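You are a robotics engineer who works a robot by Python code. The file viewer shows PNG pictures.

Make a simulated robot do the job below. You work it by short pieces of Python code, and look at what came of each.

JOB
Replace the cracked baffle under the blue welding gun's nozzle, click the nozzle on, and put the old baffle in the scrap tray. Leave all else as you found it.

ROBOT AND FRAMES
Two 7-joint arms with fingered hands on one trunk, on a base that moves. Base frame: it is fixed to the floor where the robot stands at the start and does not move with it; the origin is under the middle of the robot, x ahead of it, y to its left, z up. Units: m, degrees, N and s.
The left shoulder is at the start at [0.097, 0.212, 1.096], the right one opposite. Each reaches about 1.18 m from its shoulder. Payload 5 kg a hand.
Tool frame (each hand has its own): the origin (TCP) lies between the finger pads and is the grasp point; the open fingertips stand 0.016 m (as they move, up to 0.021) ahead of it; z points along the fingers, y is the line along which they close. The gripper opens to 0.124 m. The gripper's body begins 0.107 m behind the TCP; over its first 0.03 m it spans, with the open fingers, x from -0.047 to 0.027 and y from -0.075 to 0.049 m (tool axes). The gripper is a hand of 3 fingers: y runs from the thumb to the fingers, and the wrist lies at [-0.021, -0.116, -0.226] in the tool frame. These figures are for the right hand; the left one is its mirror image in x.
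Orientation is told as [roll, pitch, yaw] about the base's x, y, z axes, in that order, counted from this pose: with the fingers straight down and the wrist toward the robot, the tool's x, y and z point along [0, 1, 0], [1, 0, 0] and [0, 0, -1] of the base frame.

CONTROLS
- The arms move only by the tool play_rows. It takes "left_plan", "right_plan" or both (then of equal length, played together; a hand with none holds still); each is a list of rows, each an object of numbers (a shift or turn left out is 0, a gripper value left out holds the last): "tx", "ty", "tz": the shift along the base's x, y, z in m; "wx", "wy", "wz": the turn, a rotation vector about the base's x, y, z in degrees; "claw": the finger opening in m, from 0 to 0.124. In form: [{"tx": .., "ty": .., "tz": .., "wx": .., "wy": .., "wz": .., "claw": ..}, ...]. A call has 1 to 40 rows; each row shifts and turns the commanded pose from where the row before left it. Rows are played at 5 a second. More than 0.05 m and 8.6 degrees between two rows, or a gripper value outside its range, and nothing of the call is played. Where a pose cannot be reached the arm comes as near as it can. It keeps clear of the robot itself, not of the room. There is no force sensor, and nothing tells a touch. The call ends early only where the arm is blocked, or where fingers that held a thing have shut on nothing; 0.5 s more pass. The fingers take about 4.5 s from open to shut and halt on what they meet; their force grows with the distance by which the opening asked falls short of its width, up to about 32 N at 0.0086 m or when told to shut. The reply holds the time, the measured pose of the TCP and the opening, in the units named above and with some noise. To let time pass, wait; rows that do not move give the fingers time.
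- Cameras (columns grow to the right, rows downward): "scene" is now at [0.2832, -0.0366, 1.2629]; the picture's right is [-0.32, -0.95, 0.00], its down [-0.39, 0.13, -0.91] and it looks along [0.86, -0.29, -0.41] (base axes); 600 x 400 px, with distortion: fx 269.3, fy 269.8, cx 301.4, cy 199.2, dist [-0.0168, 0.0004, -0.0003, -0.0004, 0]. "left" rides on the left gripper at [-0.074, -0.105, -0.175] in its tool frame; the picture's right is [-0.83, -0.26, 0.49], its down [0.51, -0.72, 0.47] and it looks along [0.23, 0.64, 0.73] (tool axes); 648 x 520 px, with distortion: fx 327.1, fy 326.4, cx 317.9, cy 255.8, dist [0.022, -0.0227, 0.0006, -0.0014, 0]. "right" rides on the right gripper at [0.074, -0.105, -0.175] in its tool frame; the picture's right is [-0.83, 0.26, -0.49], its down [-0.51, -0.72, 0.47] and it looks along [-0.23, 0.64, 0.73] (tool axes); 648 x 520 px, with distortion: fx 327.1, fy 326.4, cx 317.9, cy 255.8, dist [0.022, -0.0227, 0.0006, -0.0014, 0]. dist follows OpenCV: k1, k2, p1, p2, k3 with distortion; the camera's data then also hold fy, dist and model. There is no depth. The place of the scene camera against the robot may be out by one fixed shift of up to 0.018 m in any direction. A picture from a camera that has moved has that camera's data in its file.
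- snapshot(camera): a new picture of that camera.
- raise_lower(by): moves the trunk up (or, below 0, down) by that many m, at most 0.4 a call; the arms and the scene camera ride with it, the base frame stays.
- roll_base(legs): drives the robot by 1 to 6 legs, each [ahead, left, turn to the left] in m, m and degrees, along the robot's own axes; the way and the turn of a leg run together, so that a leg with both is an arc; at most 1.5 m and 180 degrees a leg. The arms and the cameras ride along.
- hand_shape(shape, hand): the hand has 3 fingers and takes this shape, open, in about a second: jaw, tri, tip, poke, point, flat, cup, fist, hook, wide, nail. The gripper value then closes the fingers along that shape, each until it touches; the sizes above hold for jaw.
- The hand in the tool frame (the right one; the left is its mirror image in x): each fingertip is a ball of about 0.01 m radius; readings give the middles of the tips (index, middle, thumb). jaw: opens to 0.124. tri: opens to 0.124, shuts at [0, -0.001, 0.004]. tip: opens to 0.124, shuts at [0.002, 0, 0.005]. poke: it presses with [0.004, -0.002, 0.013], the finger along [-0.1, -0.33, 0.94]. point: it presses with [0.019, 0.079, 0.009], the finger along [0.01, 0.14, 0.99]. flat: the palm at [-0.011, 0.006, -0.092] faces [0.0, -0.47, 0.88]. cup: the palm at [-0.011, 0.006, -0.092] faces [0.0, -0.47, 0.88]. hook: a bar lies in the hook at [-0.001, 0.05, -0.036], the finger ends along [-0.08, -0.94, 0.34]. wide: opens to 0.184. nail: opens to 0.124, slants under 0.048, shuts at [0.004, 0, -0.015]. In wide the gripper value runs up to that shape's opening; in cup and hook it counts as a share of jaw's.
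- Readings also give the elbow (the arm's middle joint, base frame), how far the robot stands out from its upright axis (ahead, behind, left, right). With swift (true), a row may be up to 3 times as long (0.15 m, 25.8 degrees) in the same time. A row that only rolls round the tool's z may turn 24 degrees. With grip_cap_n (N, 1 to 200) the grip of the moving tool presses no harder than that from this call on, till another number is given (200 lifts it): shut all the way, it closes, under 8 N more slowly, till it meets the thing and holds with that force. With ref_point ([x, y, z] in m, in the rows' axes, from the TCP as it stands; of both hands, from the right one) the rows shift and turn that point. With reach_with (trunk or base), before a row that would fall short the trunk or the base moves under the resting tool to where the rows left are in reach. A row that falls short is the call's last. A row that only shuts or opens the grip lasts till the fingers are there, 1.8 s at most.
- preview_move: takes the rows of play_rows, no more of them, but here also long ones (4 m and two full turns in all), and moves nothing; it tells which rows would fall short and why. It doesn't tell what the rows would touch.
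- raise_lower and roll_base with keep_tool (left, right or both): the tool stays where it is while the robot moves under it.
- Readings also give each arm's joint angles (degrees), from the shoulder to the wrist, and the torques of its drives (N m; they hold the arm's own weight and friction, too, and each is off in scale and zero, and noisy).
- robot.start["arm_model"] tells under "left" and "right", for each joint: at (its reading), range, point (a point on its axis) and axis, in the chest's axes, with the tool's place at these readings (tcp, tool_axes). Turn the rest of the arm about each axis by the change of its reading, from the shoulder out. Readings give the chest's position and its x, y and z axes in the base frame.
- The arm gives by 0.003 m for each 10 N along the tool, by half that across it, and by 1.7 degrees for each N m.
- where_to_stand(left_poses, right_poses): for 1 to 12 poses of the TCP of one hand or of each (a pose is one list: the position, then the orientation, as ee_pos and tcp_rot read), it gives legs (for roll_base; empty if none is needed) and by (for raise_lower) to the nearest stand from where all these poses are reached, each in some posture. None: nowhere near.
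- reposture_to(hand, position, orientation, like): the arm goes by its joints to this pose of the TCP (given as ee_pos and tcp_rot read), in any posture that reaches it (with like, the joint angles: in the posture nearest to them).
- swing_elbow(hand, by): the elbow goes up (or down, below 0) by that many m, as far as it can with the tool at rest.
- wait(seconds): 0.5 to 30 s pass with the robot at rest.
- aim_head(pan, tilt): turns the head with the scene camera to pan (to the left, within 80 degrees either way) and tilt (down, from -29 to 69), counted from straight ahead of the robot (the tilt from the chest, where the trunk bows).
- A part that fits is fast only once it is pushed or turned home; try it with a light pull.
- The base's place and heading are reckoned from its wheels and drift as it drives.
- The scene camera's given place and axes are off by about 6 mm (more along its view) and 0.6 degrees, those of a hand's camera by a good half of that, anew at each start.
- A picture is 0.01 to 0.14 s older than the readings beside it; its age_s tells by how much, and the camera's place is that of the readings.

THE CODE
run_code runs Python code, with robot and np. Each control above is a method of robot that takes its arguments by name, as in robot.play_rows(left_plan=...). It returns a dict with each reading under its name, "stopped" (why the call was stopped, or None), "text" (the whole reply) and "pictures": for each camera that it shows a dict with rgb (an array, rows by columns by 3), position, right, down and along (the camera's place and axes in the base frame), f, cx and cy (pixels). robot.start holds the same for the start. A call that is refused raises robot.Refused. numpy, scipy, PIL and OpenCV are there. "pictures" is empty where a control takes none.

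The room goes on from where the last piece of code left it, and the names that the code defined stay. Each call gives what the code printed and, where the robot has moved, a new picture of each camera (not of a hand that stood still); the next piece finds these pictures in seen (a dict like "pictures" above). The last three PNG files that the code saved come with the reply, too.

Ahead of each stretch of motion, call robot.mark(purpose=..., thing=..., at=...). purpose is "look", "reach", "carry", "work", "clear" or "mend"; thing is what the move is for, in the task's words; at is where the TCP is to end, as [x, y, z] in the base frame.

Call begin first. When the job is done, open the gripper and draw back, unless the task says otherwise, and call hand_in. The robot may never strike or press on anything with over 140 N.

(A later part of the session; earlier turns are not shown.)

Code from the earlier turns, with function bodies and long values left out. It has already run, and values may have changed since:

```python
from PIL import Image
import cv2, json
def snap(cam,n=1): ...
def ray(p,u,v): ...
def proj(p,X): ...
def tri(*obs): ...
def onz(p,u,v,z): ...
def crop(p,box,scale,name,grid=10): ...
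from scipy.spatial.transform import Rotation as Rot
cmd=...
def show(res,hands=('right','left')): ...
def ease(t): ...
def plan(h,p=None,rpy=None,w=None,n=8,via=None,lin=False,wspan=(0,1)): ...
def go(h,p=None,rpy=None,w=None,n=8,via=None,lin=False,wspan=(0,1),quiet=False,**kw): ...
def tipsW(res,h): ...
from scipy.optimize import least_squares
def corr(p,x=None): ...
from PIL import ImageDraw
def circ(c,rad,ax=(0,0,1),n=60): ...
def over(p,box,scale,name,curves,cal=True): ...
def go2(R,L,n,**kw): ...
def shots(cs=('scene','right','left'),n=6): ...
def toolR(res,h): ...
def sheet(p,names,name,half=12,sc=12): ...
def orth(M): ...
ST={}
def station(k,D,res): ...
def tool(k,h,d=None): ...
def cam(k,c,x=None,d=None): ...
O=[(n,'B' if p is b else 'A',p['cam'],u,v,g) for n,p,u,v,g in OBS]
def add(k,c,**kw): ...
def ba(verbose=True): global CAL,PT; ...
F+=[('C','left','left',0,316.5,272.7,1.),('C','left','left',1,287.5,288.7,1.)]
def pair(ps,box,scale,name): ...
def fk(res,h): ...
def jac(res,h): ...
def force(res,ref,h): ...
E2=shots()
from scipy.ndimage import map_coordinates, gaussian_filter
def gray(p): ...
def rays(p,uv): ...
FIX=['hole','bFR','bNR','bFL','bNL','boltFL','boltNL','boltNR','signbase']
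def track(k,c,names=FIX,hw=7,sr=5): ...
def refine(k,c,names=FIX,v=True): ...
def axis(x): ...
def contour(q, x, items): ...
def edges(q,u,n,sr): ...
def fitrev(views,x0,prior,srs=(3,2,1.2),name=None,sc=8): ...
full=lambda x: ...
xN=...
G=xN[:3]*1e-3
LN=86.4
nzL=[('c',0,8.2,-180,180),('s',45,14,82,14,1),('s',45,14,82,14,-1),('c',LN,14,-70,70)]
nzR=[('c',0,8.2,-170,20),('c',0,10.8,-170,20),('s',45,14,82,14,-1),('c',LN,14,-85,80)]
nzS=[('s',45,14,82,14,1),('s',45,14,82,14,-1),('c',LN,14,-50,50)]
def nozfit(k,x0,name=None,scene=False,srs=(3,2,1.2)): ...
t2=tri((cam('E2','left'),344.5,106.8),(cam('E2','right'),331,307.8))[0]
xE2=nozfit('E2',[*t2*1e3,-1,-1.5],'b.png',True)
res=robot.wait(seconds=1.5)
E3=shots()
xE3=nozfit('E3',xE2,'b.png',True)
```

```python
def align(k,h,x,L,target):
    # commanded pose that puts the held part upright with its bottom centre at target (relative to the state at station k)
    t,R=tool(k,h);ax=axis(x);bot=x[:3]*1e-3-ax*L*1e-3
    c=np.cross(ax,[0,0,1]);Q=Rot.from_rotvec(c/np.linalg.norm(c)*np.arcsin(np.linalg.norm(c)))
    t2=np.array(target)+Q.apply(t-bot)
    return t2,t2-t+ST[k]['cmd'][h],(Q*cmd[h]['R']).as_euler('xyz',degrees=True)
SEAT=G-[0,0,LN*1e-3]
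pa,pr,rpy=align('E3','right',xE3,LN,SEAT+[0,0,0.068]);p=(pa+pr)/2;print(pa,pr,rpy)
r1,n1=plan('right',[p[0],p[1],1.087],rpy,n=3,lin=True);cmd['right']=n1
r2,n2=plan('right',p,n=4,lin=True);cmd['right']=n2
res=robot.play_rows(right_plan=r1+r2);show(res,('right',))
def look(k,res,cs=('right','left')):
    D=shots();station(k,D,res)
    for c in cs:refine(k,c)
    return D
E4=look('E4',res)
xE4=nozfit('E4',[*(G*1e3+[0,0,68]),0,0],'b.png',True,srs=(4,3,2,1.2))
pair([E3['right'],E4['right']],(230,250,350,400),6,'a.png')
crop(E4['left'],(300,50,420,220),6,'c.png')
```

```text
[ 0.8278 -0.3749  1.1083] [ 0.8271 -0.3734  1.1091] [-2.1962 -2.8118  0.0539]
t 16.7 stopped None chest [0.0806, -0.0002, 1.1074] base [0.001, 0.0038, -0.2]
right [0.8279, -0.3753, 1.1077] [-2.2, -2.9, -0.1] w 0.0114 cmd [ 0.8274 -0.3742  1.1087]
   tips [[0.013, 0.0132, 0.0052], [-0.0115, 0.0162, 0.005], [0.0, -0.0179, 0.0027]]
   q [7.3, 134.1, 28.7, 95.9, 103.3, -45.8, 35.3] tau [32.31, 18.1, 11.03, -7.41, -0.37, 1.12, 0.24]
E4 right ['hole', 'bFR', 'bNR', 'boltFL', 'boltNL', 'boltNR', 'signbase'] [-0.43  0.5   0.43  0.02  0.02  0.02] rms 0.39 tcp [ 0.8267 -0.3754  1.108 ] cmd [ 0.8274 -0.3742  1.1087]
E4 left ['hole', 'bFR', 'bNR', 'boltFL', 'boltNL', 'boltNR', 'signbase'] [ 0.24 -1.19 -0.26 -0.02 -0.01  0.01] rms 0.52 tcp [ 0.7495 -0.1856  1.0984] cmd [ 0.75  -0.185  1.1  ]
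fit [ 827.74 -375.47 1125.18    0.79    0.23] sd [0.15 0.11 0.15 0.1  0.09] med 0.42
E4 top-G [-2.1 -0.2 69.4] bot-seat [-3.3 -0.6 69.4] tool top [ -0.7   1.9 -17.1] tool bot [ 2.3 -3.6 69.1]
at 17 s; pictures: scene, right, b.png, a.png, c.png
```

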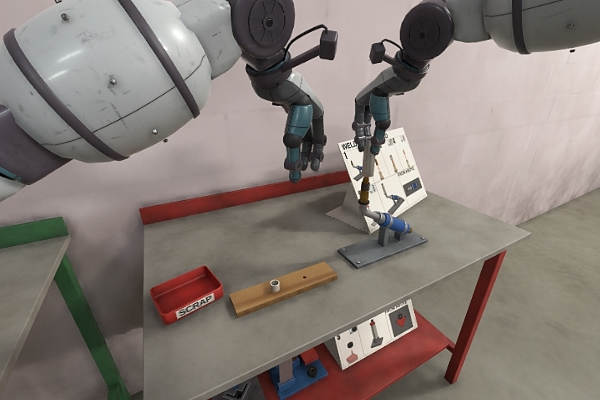

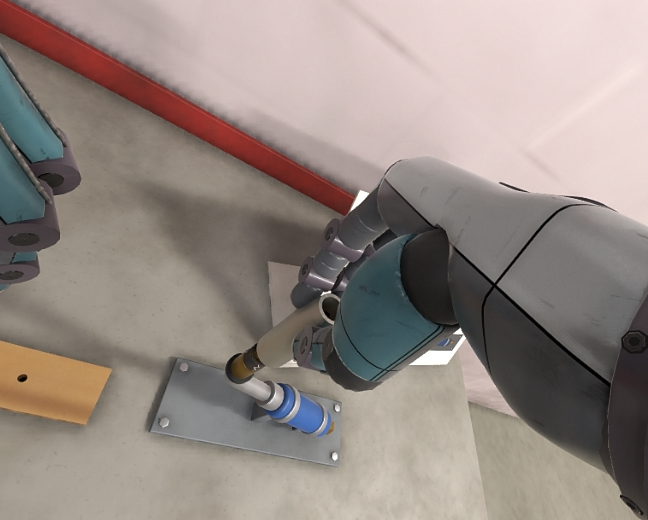

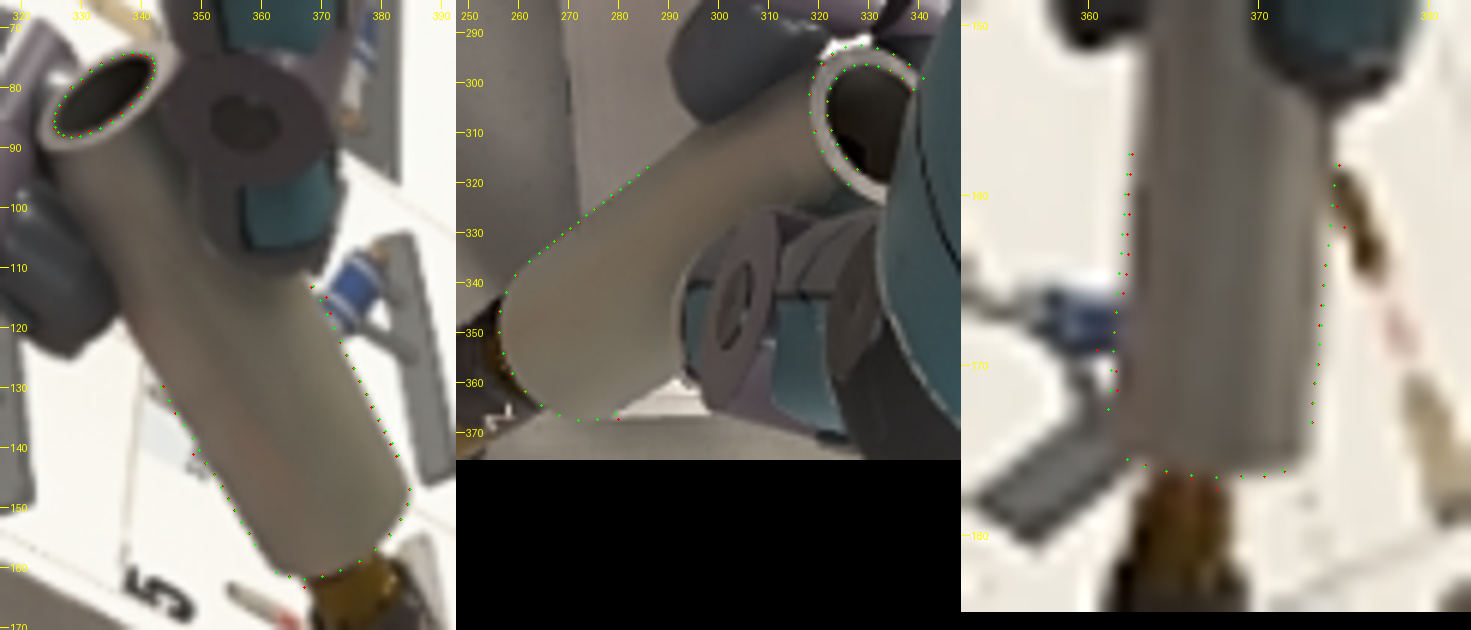

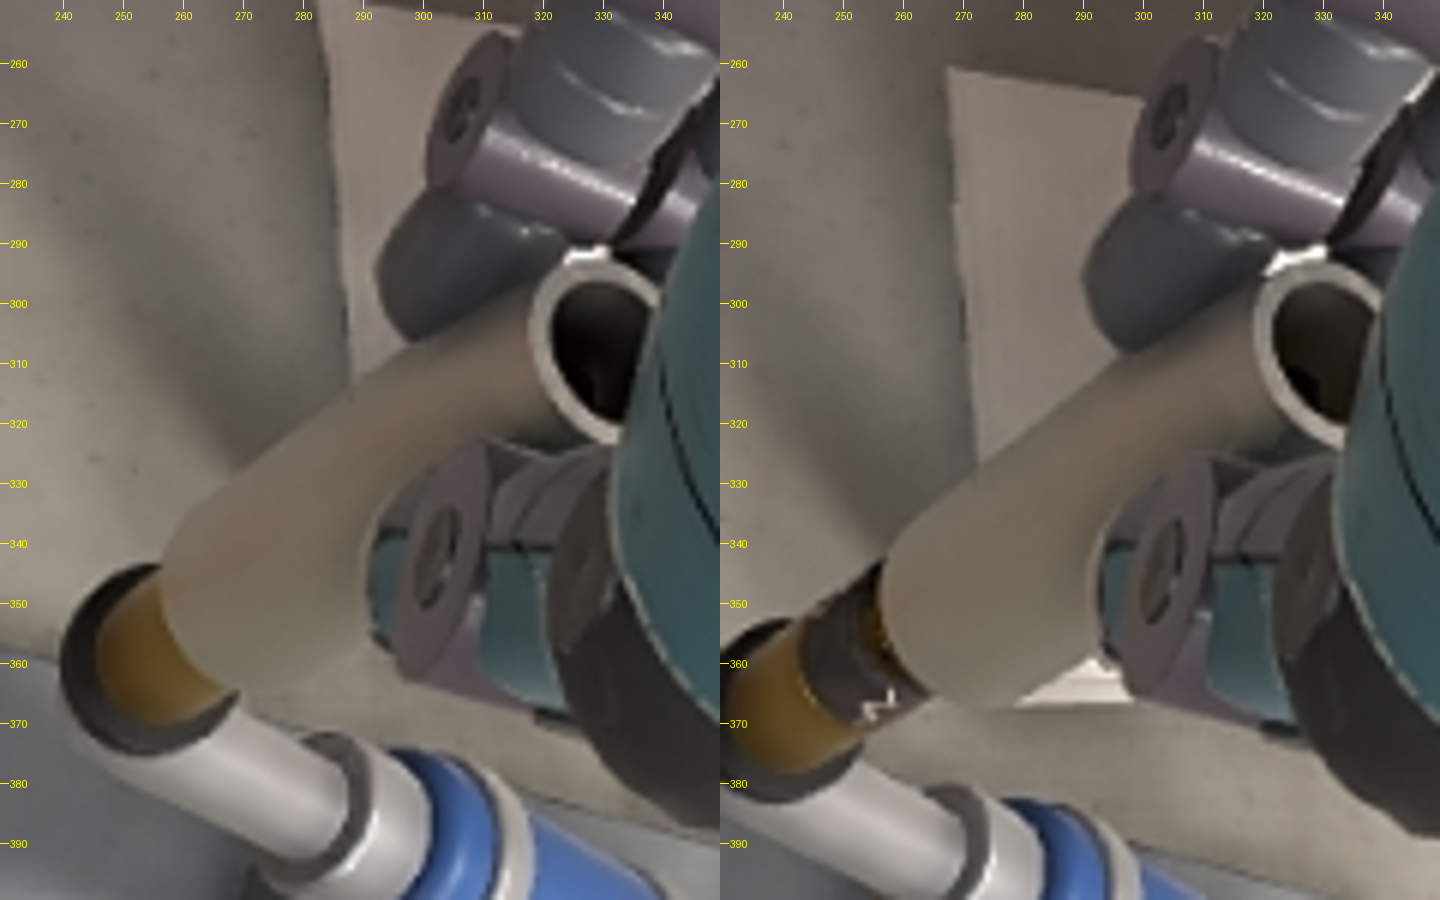

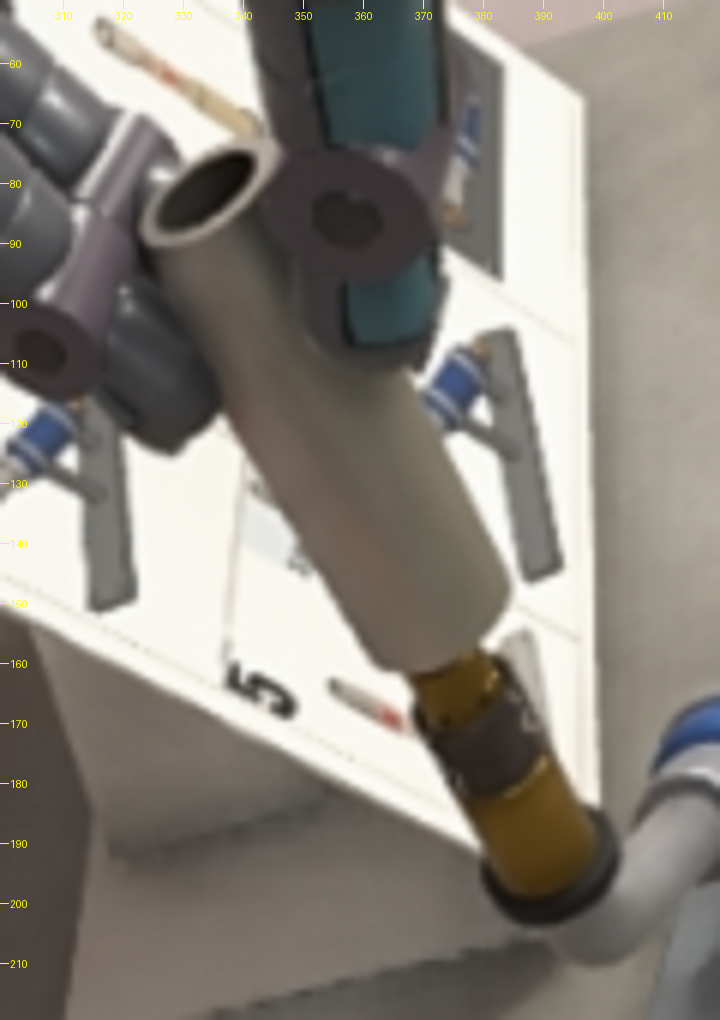

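```python
RN=cmd['right']['R'];PN=cmd['right']['p'].copy()
PARK=np.array([0.79,-0.575,1.085])
robot.mark(purpose='carry',thing='nozzle',at=list(PARK))
r1,n1=plan('right',PN+[0.003,0,0.03],n=3,lin=True);cmd['right']=n1
r2,n2=plan('right',PARK,(Rot.from_euler('z',20,degrees=True)*RN).as_euler('xyz',degrees=True),n=10,via=[[0.83,-0.39,1.16],[0.80,-0.53,1.15]]);cmd['right']=n2
res=robot.play_rows(right_plan=r1+r2);show(res,('right',))
H=look('H',res)
robot.mark(purpose='reach',thing='cracked baffle',at=[G[0],G[1],1.02])
res=go('left',[G[0]-0.001,G[1]+0.001,1.085],n=9,via=[[0.82,-0.35,1.115]])
I=look('I',res)
def around(k,c,X,hw,hh,sc,name,curves=()):
    q=cam(k,c);u,v=proj(q,X)[0].astype(int);over(q,(u-hw,v-hh,u+hw,v+hh),sc,name,curves,cal=False)
around('H','left',G-[0,0,.04],40,50,10,'a.png');around('I','right',G-[0,0,.02],70,80,7,'b.png');around('I','left',G-[0,0,.03],60,70,8,'c.png')
```

```text
t 19.8 stopped None chest [0.0807, -0.0001, 1.1074] base [0.001, 0.0038, -0.2]
right [0.7895, -0.5758, 1.0835] [-2.3, -2.6, 20.1] w 0.0099 cmd [ 0.79  -0.575  1.085]
   tips [[0.0143, 0.0134, 0.0048], [-0.0113, 0.016, 0.005], [0.0012, -0.0185, 0.0029]]
   q [3.1, 113.3, 36.9, 81.8, 117.6, -55.8, -17.1] tau [29.08, 26.7, 12.96, -2.91, 0.3, 1.32, 0.3]
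H right ['bFR', 'boltFL', 'boltNL', 'boltNR', 'signbase'] [-0.05 -0.46 -0.46 -0.02 -0.   -0.05] rms 0.95 tcp [ 0.7886 -0.5767  1.083 ] cmd [ 0.79  -0.575  1.085]
H left ['hole', 'bFR', 'bNR', 'boltFL', 'boltNL', 'boltNR', 'signbase'] [ 0.36 -1.24 -0.25 -0.01 -0.01  0.01] rms 0.8 tcp [ 0.7498 -0.1855  1.0984] cmd [ 0.75  -0.185  1.1  ]
t 22.1 stopped None chest [0.0805, -0.0001, 1.1073] base [0.001, 0.0038, -0.2]
left [0.8288, -0.374, 1.0843] [0.1, 0.0, -39.8] w 0.0504 cmd [ 0.8289 -0.3743  1.085 ]
   tips [[-0.0119, 0.0337, 0.0052], [0.0125, 0.0334, 0.0048], [0.0002, -0.0359, 0.0026]]
   q [141.0, -9.5, -85.0, 54.9, 84.5, -67.4, 28.0] tau [39.74, 6.51, 16.77, -5.14, -0.4, 1.29, 0.11]
I right ['bFR', 'boltFL', 'boltNR', 'signbase'] [-0.48 -0.28 -0.3  -0.01  0.02 -0.05] rms 0.79 tcp [ 0.7884 -0.5762  1.0836] cmd [ 0.79  -0.575  1.085]
I left ['bFR', 'boltFL', 'boltNL', 'boltNR'] [-0.04 -1.56 -0.14 -0.05  0.   -0.03] rms 0.43 tcp [ 0.8291 -0.3747  1.0841] cmd [ 0.8289 -0.3743  1.085 ]
at 22 s; pictures: scene, right, left, a.png, b.png, c.png
```

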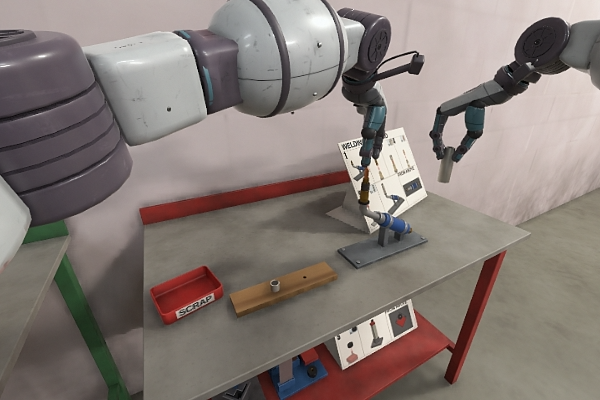

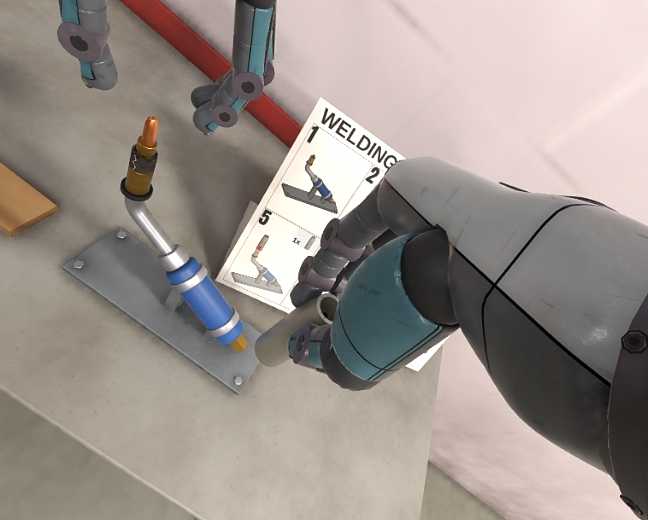

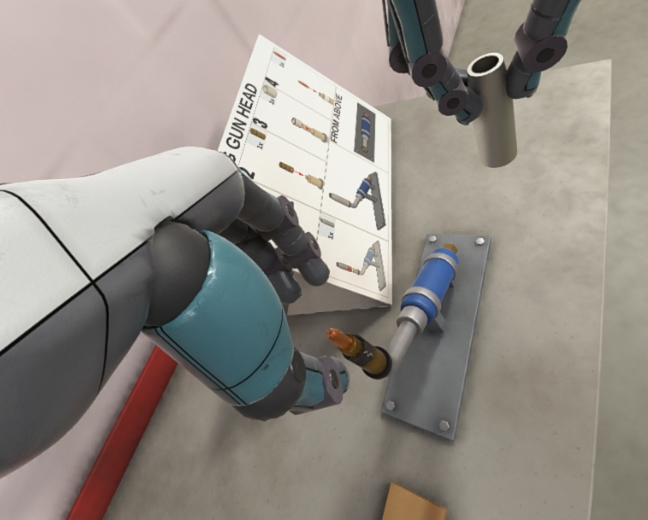

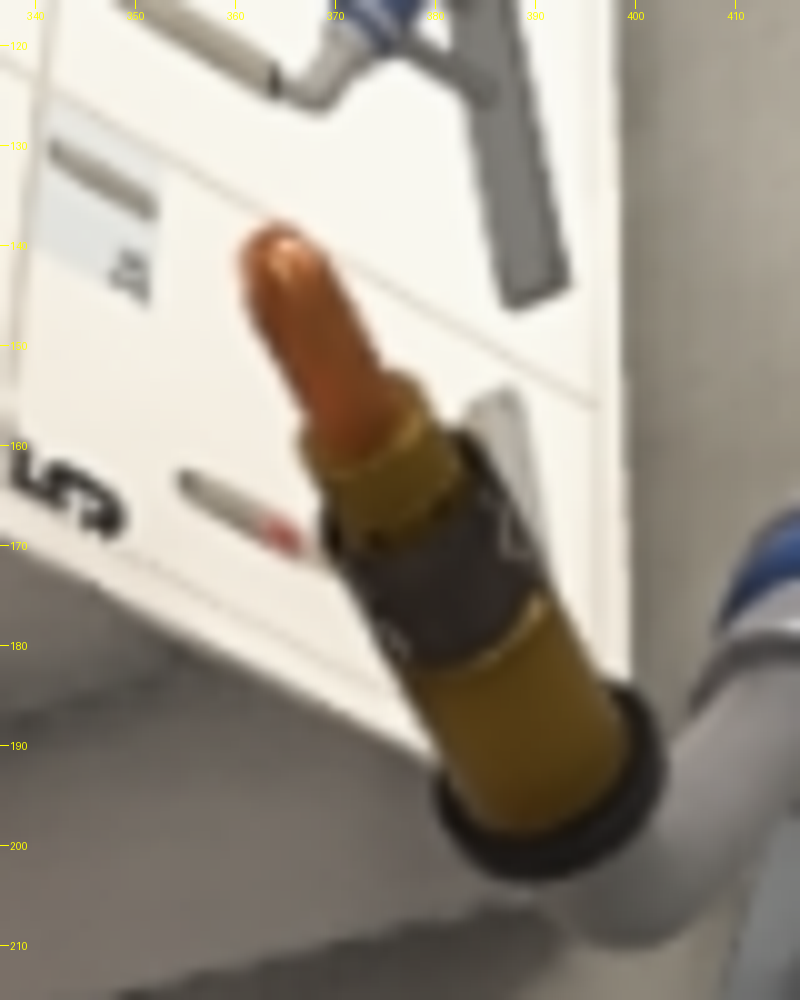

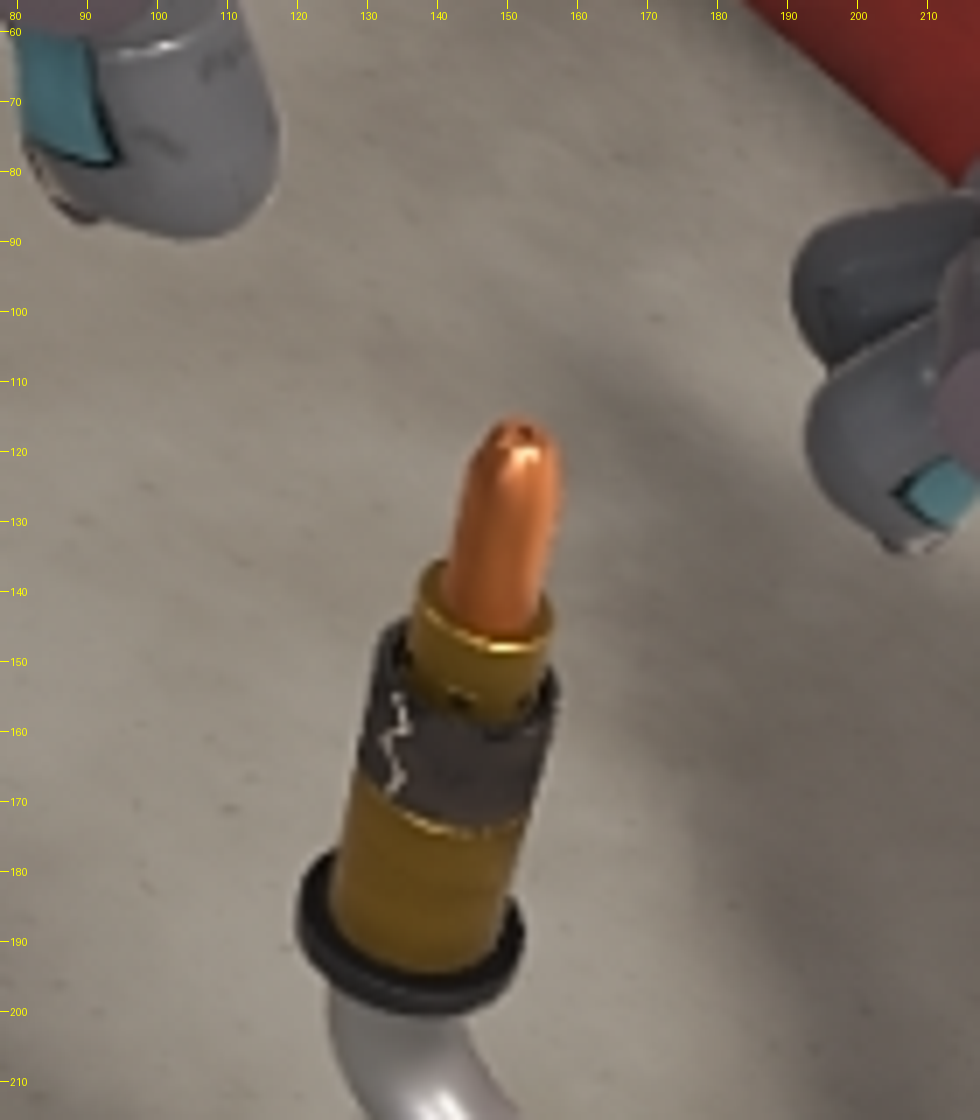

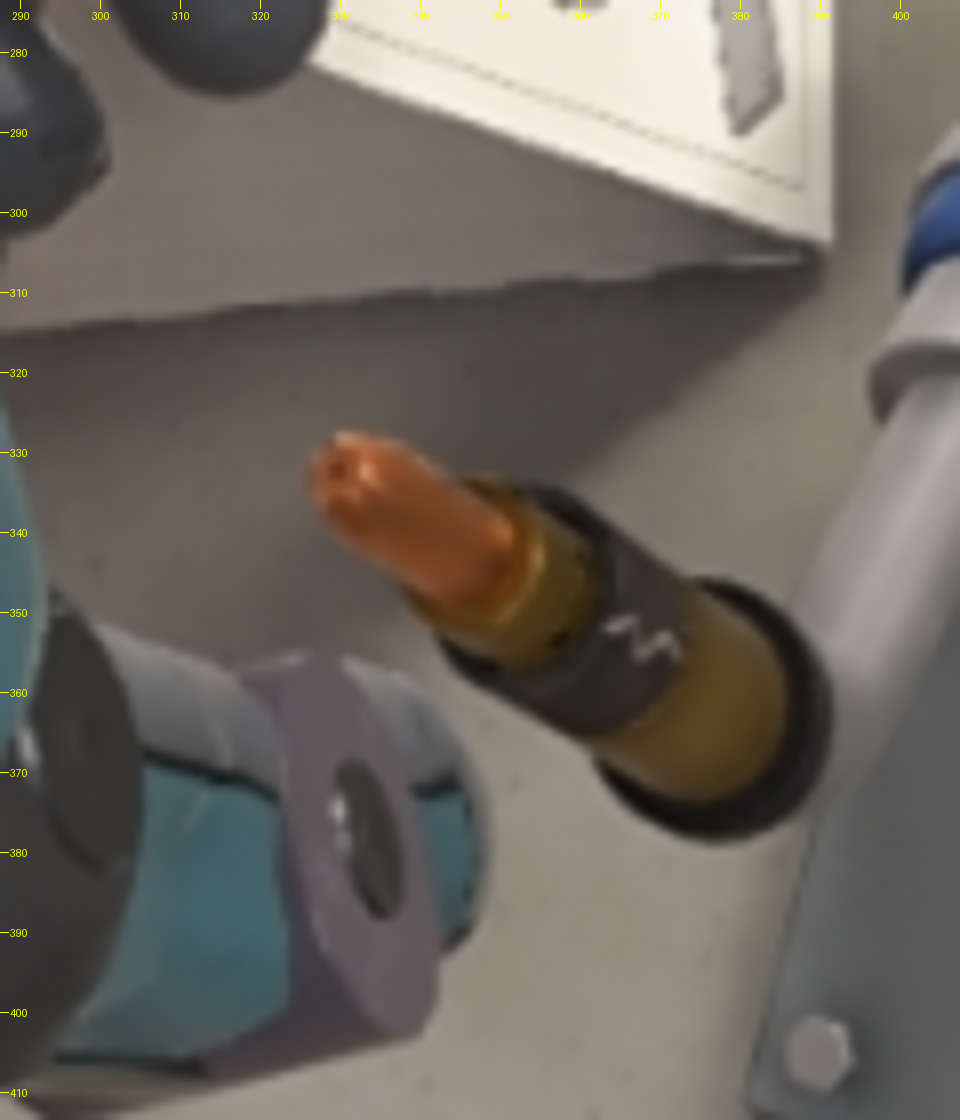

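```python
def addtrack(k,c,names=FIX):
    for n,uv,sg,mx in track(k,c,names):O.append((n,k,c,uv[0],uv[1],sg))
for k,c in [('H','right'),('I','left'),('I','right'),('E4','right'),('H','left')]:addtrack(k,c)
add('I','right',tip=(152.3,117.4));add('I','left',tip=(329.7,332.1),signBL=(391.5,304.7));add('H','left',tip=(363.7,139.8,.6))
F+=[('I','right','left',0,205.5,118,1.5),('I','right','left',1,202,98,1.5),('I','right','left',2,101,74.5,2.)]
ba()
im=Image.fromarray(I['left']['rgb']).crop((215,25,405,315)).resize((950,1450),Image.BICUBIC).rotate(-90,expand=True);im.save('a.png')
crop(I['left'],(410,20,580,180),6,'b.png')
```

```text
[[-4.0543  5.6275 11.2228 -0.0026 -0.6699 -0.0778  0.0554]
 [ 2.9598  0.8384 -5.898  -0.2569 -0.0921  0.2853 -0.054 ]
 [ 1.4316  2.8798  2.9638 -0.0026  0.1919 -0.0568  0.1132]] 0.8453878499979309
A left [-0.29  0.21 -0.17  0.02  0.02 -0.01] [ 0.7584 -0.0057  1.1945] cmd [ 0.75  -0.185  1.1  ]
A right [-0.37  0.16  0.07  0.02  0.01  0.03] [ 0.6097 -0.5666  1.2289] cmd [ 0.8268 -0.375   1.02  ]
B right [ 0.9   0.65  0.47 -0.02 -0.02  0.04] [ 0.812  -0.3837  1.125 ] cmd [ 0.8268 -0.375   1.02  ]
C left [ 0.27 -0.47  0.32  0.   -0.01  0.  ] [ 0.7494 -0.1852  1.0988] cmd [ 0.75  -0.185  1.1  ]
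C right [-0.21  0.27 -0.53  0.01  0.01 -0.01] [ 0.8261 -0.3754  1.0205] cmd [ 0.8268 -0.375   1.02  ]
E4 right [-0.28  0.48  0.46  0.01  0.02  0.04] [ 0.8269 -0.3754  1.1081] cmd [ 0.8274 -0.3742  1.1087]
H left [ 0.42 -0.55 -0.04 -0.02  0.    0.02] [ 0.7499 -0.1849  1.0986] cmd [ 0.75  -0.185  1.1  ]
H right [ 0.21 -0.1  -0.28  0.   -0.01 -0.04] [ 0.7888 -0.5763  1.0831] cmd [ 0.79  -0.575  1.085]
I left [-0.28 -0.71 -0.12 -0.04 -0.01 -0.02] [ 0.8288 -0.3739  1.0841] cmd [ 0.8289 -0.3743  1.085 ]
I right [-0.26  0.01 -0.14  0.01  0.01 -0.04] [ 0.7886 -0.5759  1.0838] cmd [ 0.79  -0.575  1.085]
bFL [ 0.7792 -0.0223  0.8134] [1.5 1.1 3.3]
bFR [ 0.8212 -0.2691  0.8156] [0.9 0.7 2.1]
bNL [ 0.7194 -0.033   0.8152] [1.4 1.2 3.4]
bNR [ 0.7621 -0.2798  0.8145] [0.9 0.7 2.3]
baf [ 0.7636 -0.1234  0.8324] [1.  0.7 2.3]
boltFL [ 0.857  -0.3414  0.8152] [0.9 0.7 1.9]
boltNL [ 0.7921 -0.3526  0.8144] [0.9 0.7 1.9]
boltNR [ 0.834  -0.5949  0.815 ] [1.  0.9 2. ]
hole [ 0.7792 -0.2004  0.8146] [0.9 0.7 2. ]
noz [ 0.8289 -0.3743  1.057 ] [0.8 0.5 1.7]
signBL [ 0.9173 -0.467   0.8059] [2.1 1.6 4.1]
signTL [ 1.0535 -0.4019  1.0661] [2.5 1.  2.1]
signbase [ 1.0901 -0.3832  0.8048] [1.8 1.  2.5]
tip [ 0.8291 -0.3743  1.0575] [0.7 0.6 1.7]
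rms 0.5293937879992937
  big ('A', 'left', 'left', 1, 274.7, 254.8, 1.0) [0.2353 2.7292]
  big ('boltNL', 'H', 'right', np.float64(76.88171555520913), np.float64(261.46455970808694), 0.45) [1.5259 0.3492]
  big ('I', 'right', 'left', 2, 101, 74.5, 2.0) [-0.259  -1.5038]
at 22 s; pictures: a.png, b.png
```

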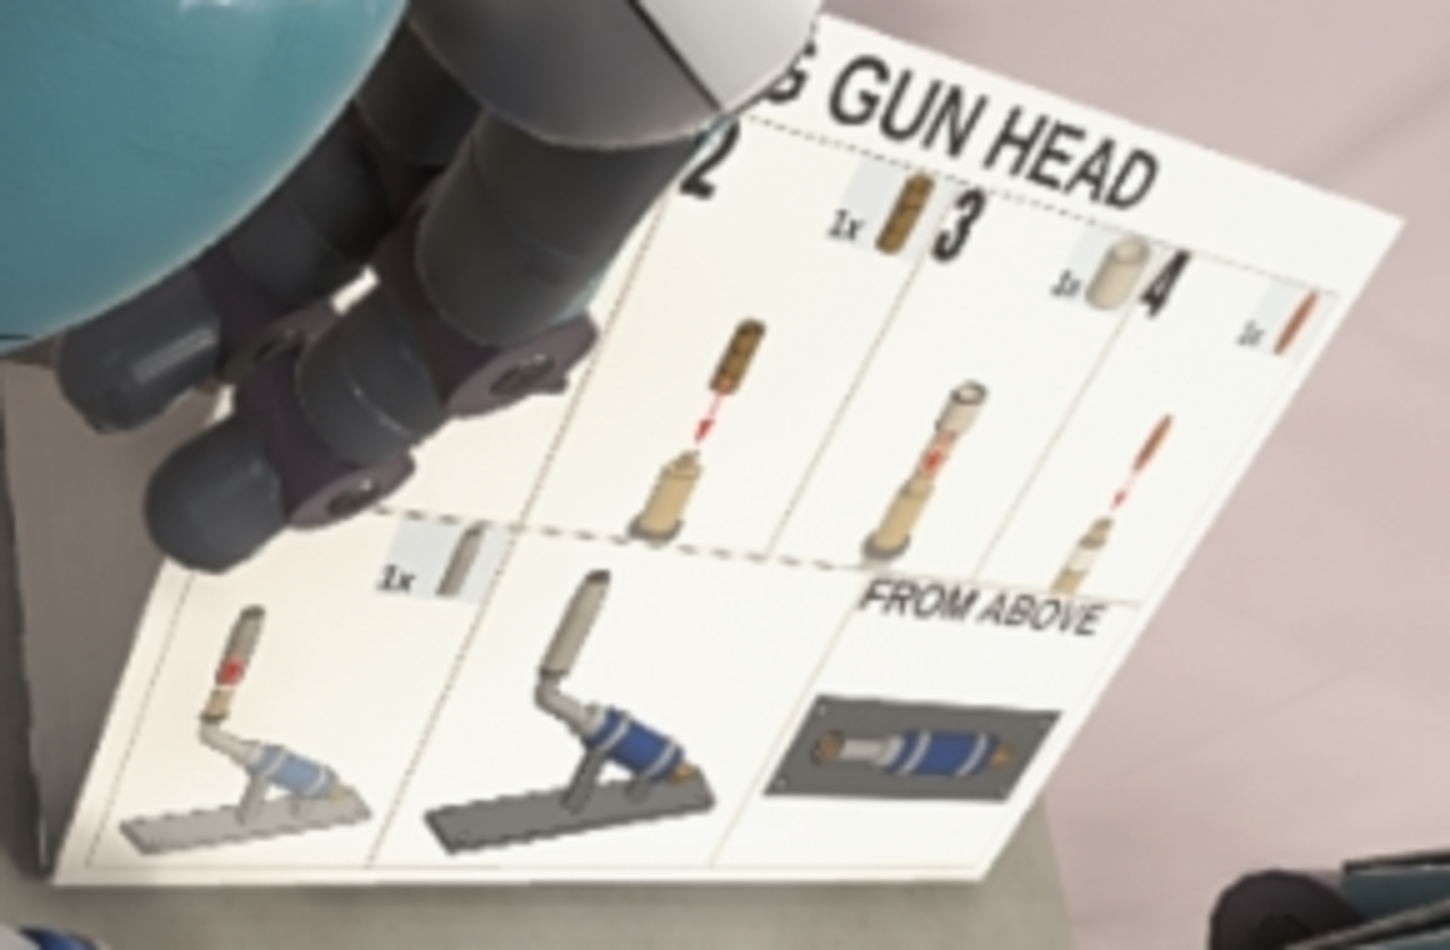

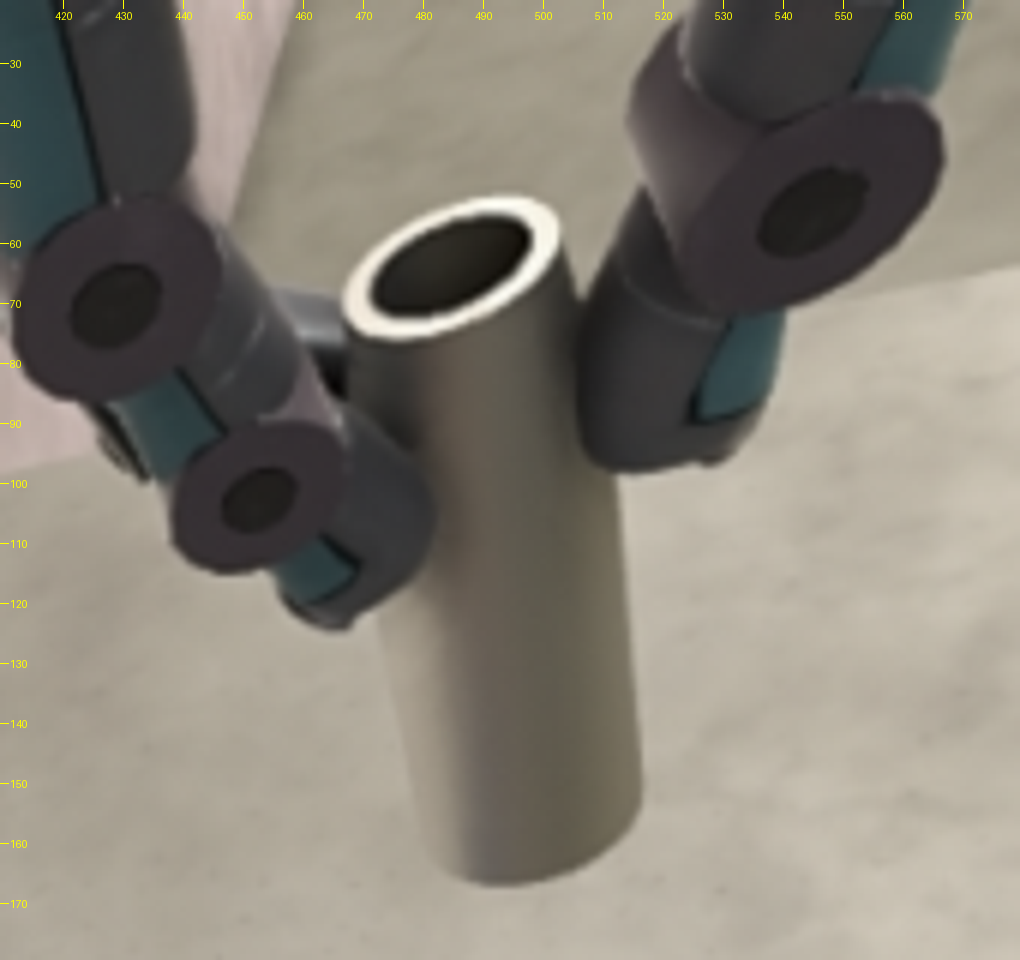

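```python
def both(d0,d1,r_):return [('s',d0,r_,d1,r_,1),('s',d0,r_,d1,r_,-1)]
stem=lambda x:both(8,19,x[5])+both(30,35,x[6])+both(44,55,x[7])+[('c',x[8],x[7],-60,60)]+both(61,72,x[9])+[('c',x[10],x[9],-60,60),('c',x[12],x[11],-80,80),('c',x[13],x[7],95,130),('c',x[13],x[7],-130,-95),('c',x[14],x[6],95,135),('c',x[14],x[6],-135,-95)]
xS=fitrev([(cam('H','left'),stem),(cam('I','right'),stem),(cam('I','left'),stem)],[*PT['tip']*1e3,0,0,4.7,7.3,10,58,10.3,87,14,91,40,27],[1,1,.01,.3,.3,1,1,1,3,1,3,1,3,3,3],srs=(2,1.5,1),name='a.png')
bf=lambda x:[('c',0,x[5],70,290),('c',0,x[6],-180,180),('c',x[7],x[5],-80,80)]+both(2,16,x[5])
xB=fitrev([(cam('H','left'),bf),(cam('A','left'),bf),(cam('A','scene'),bf)],[*PT['baf']*1e3,0,0,10,7.5,18],[2,2,2,.01,.01,1,1,3],srs=(1,1),name='b.png')
```

```text
fit [ 829.54 -374.29 1057.46    0.12    0.03    4.91    7.44   10.26   55.88
   10.32   86.62   13.68   92.23   39.     26.99] sd [0.12 0.09 0.01 0.12 0.09 0.08 0.1  0.07 0.21 0.08 0.23 0.14 0.31 0.29
 0.32] med 0.31
fit [ 763.35 -123.51  832.77   -0.     -0.     10.38    7.73   17.24] sd [0.11 0.07 0.35 0.01 0.01 0.07 0.07 0.51] med 0.4
at 22 s; pictures: a.png, b.png
```

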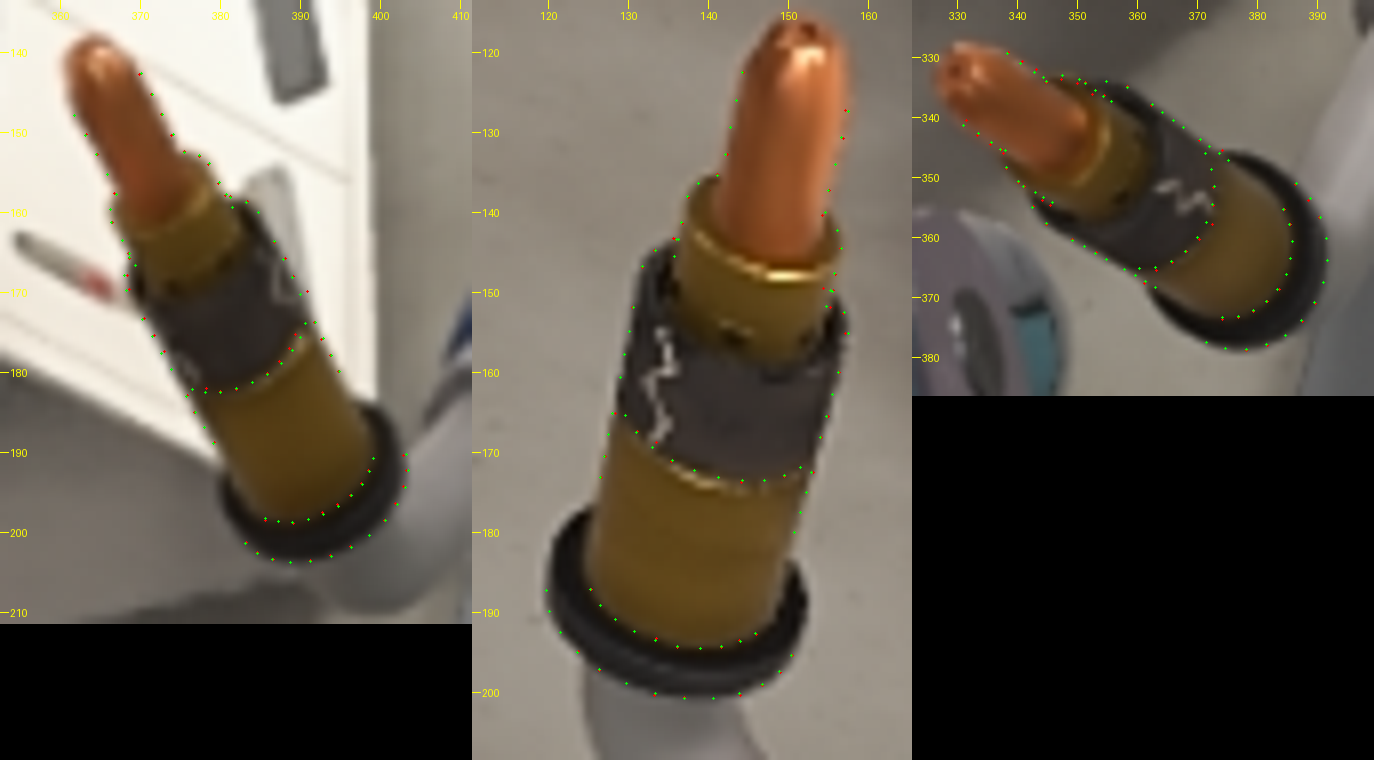

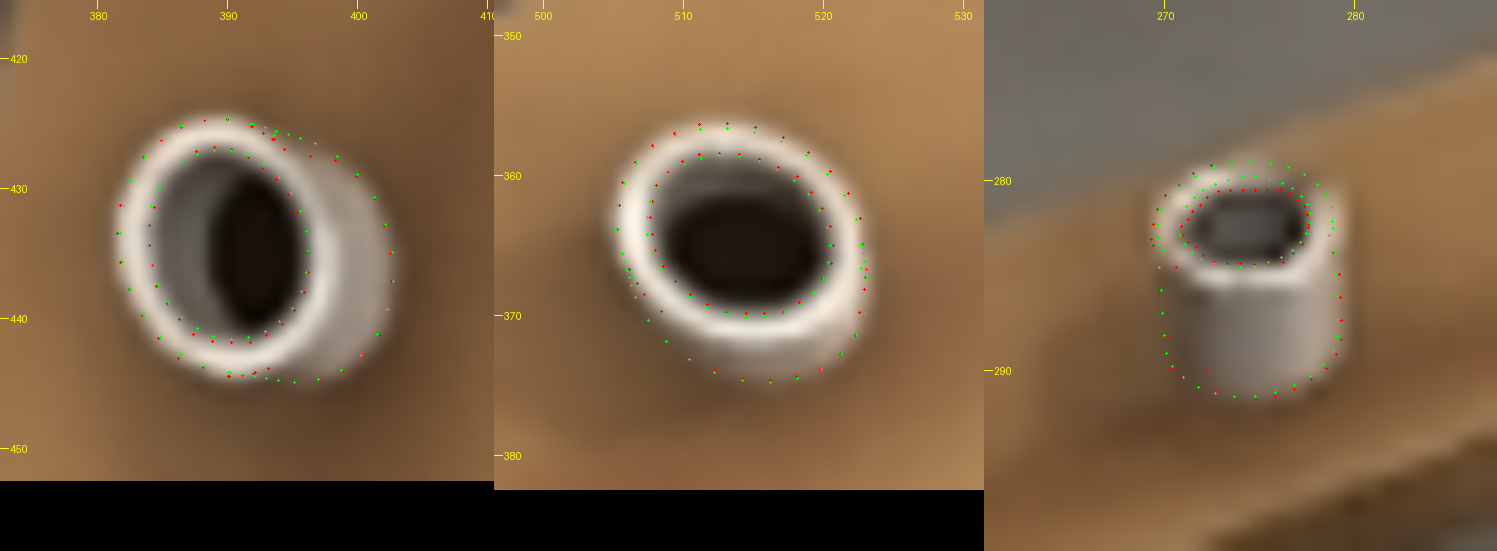

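```python
AX=np.array([0.8294,-0.3743]);ZT=1.0575;G=np.r_[AX,1.0570];SEAT=np.r_[AX,0.9707];ZB=1.0016;LB=17.
res=go('left',[0.8279,-0.3730,1.0155],w=0.032,n=7,wspan=(0.3,1),quiet=True)
res=robot.play_rows(left_plan=[dict(claw=0.0),dict()],grip_cap_n=8);cmd['left']['w']=0;show(res)
J=look('J',res)
around('J','right',G-[0,0,.04],70,70,7,'a.png',[tipsW(res,'left')]);around('J','left',G-[0,0,.04],60,60,8,'b.png',[tipsW(res,'left')]);around('J','scene',G-[0,0,.04],40,40,10,'c.png')
```

```text
t 25.9 stopped None chest [0.0813, -0.001, 1.1074] base [0.001, 0.0038, -0.2]
right [0.79, -0.5758, 1.0833] [-2.0, -2.9, 20.0] w 0.0103 cmd [ 0.79  -0.575  1.085]
   tips [[0.0135, 0.0137, 0.0059], [-0.0109, 0.016, 0.0046], [0.0013, -0.0178, 0.0036]]
   q [3.1, 113.2, 37.0, 81.7, 117.9, -55.7, -17.2] tau [28.71, 26.08, 13.01, -3.65, 0.47, 1.43, 0.27]
left [0.8268, -0.3731, 1.0131] [0.1, -0.1, -39.8] w 0.0102 cmd [ 0.8279 -0.373   1.0155]
   tips [[-0.0123, 0.0144, 0.0047], [0.0132, 0.0149, 0.0061], [0.0002, -0.016, 0.0027]]
   q [136.9, -7.7, -87.9, 60.1, 80.6, -63.7, 32.0] tau [39.84, 3.33, 17.69, -3.26, 0.06, 0.82, -0.05]
J right ['bFR', 'boltFL', 'boltNR', 'signbase'] [-0.19 -0.02 -0.14  0.    0.01 -0.03] rms 0.46 tcp [ 0.789  -0.5761  1.0836] cmd [ 0.79  -0.575  1.085]
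J left ['bFR', 'boltFL', 'boltNL', 'boltNR'] [ 0.76 -1.36  0.89 -0.05 -0.03 -0.02] rms 0.5 tcp [ 0.8276 -0.3738  1.0139] cmd [ 0.8279 -0.373   1.0155]
at 26 s; pictures: scene, left, a.png, b.png, c.png
```

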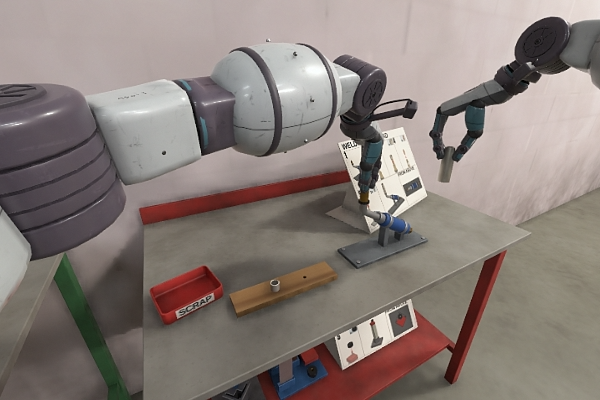

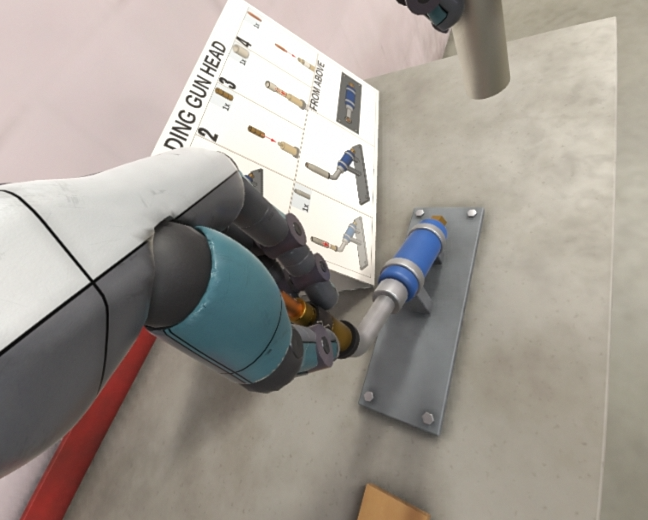

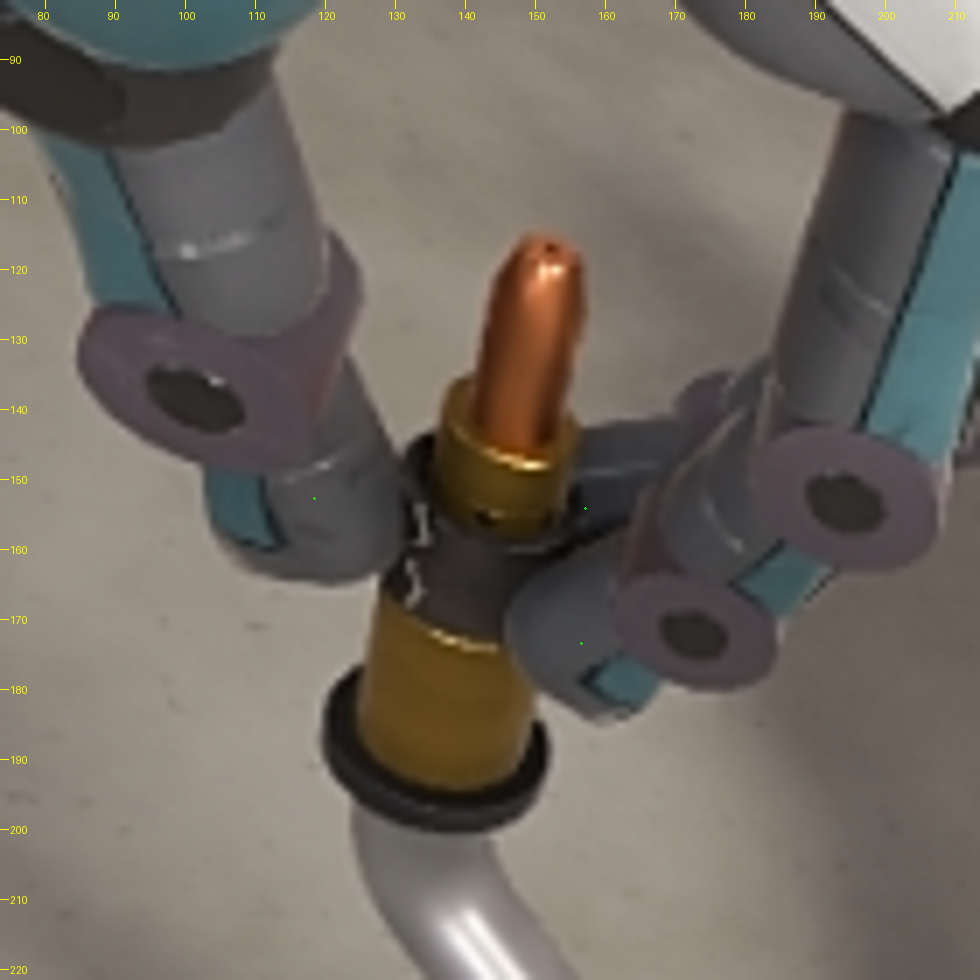

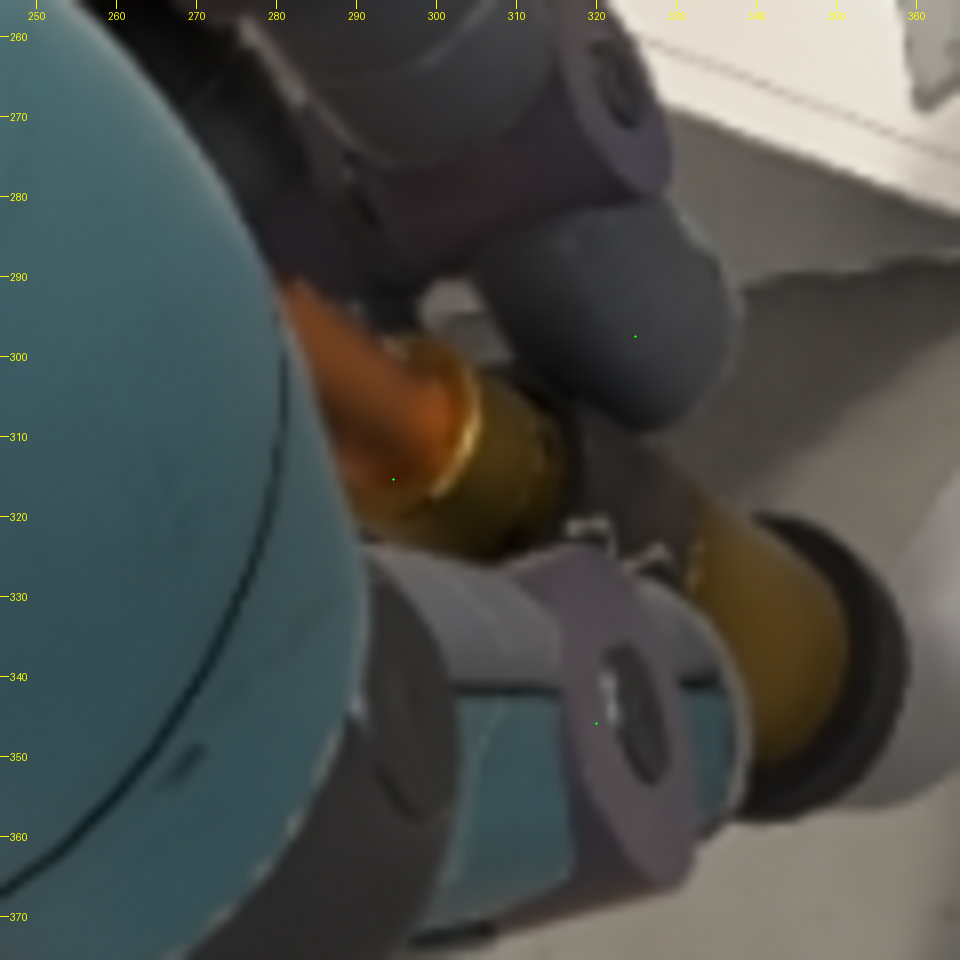

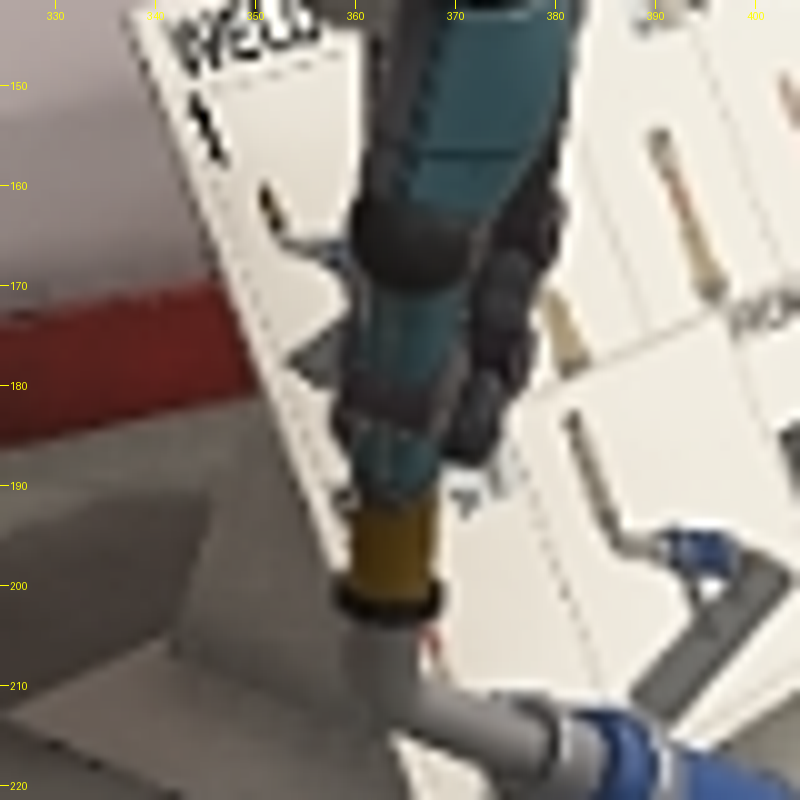

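```python
GB=cmd['left']['p'].copy();resJ=res
robot.mark(purpose='work',thing='cracked baffle',at=list(GB+[0,0,0.07]))
res=go('left',GB+[0,0,0.036],n=8)
K=look('K',res);print(force(res,resJ,'left'))
around('K','right',G-[0,0,.025],70,70,7,'a.png');around('K','left',G-[0,0,.025],60,60,8,'b.png')
```

```text
t 28.0 stopped None chest [0.0812, -0.001, 1.1074] base [0.001, 0.0038, -0.2]
left [0.829, -0.3735, 1.0505] [0.1, 0.0, -39.8] w 0.01 cmd [ 0.8279 -0.373   1.0515]
   tips [[-0.0119, 0.0143, 0.0054], [0.0128, 0.0142, 0.0064], [-0.0008, -0.0175, 0.0035]]
   q [138.6, -8.5, -85.6, 57.6, 81.9, -66.1, 29.9] tau [40.63, 4.65, 17.18, -4.92, -0.28, 1.15, 0.0]
K right ['bFR', 'boltFL', 'boltNR', 'signbase'] [-0.26 -0.04 -0.12  0.01  0.02 -0.03] rms 0.44 tcp [ 0.7888 -0.5762  1.0836] cmd [ 0.79  -0.575  1.085]
K left ['bFR', 'boltFL', 'boltNL', 'boltNR'] [-0.31 -1.15  0.13 -0.04  0.01 -0.03] rms 0.48 tcp [ 0.8283 -0.3741  1.0508] cmd [ 0.8279 -0.373   1.0515]
(array([ 2.9759, -0.4436,  0.3243]), array([ 0.4193, -0.1079, -0.345 , -0.3844,  0.2812,  0.004 ,  0.0699]))
at 28 s; pictures: scene, left, a.png, b.png
```

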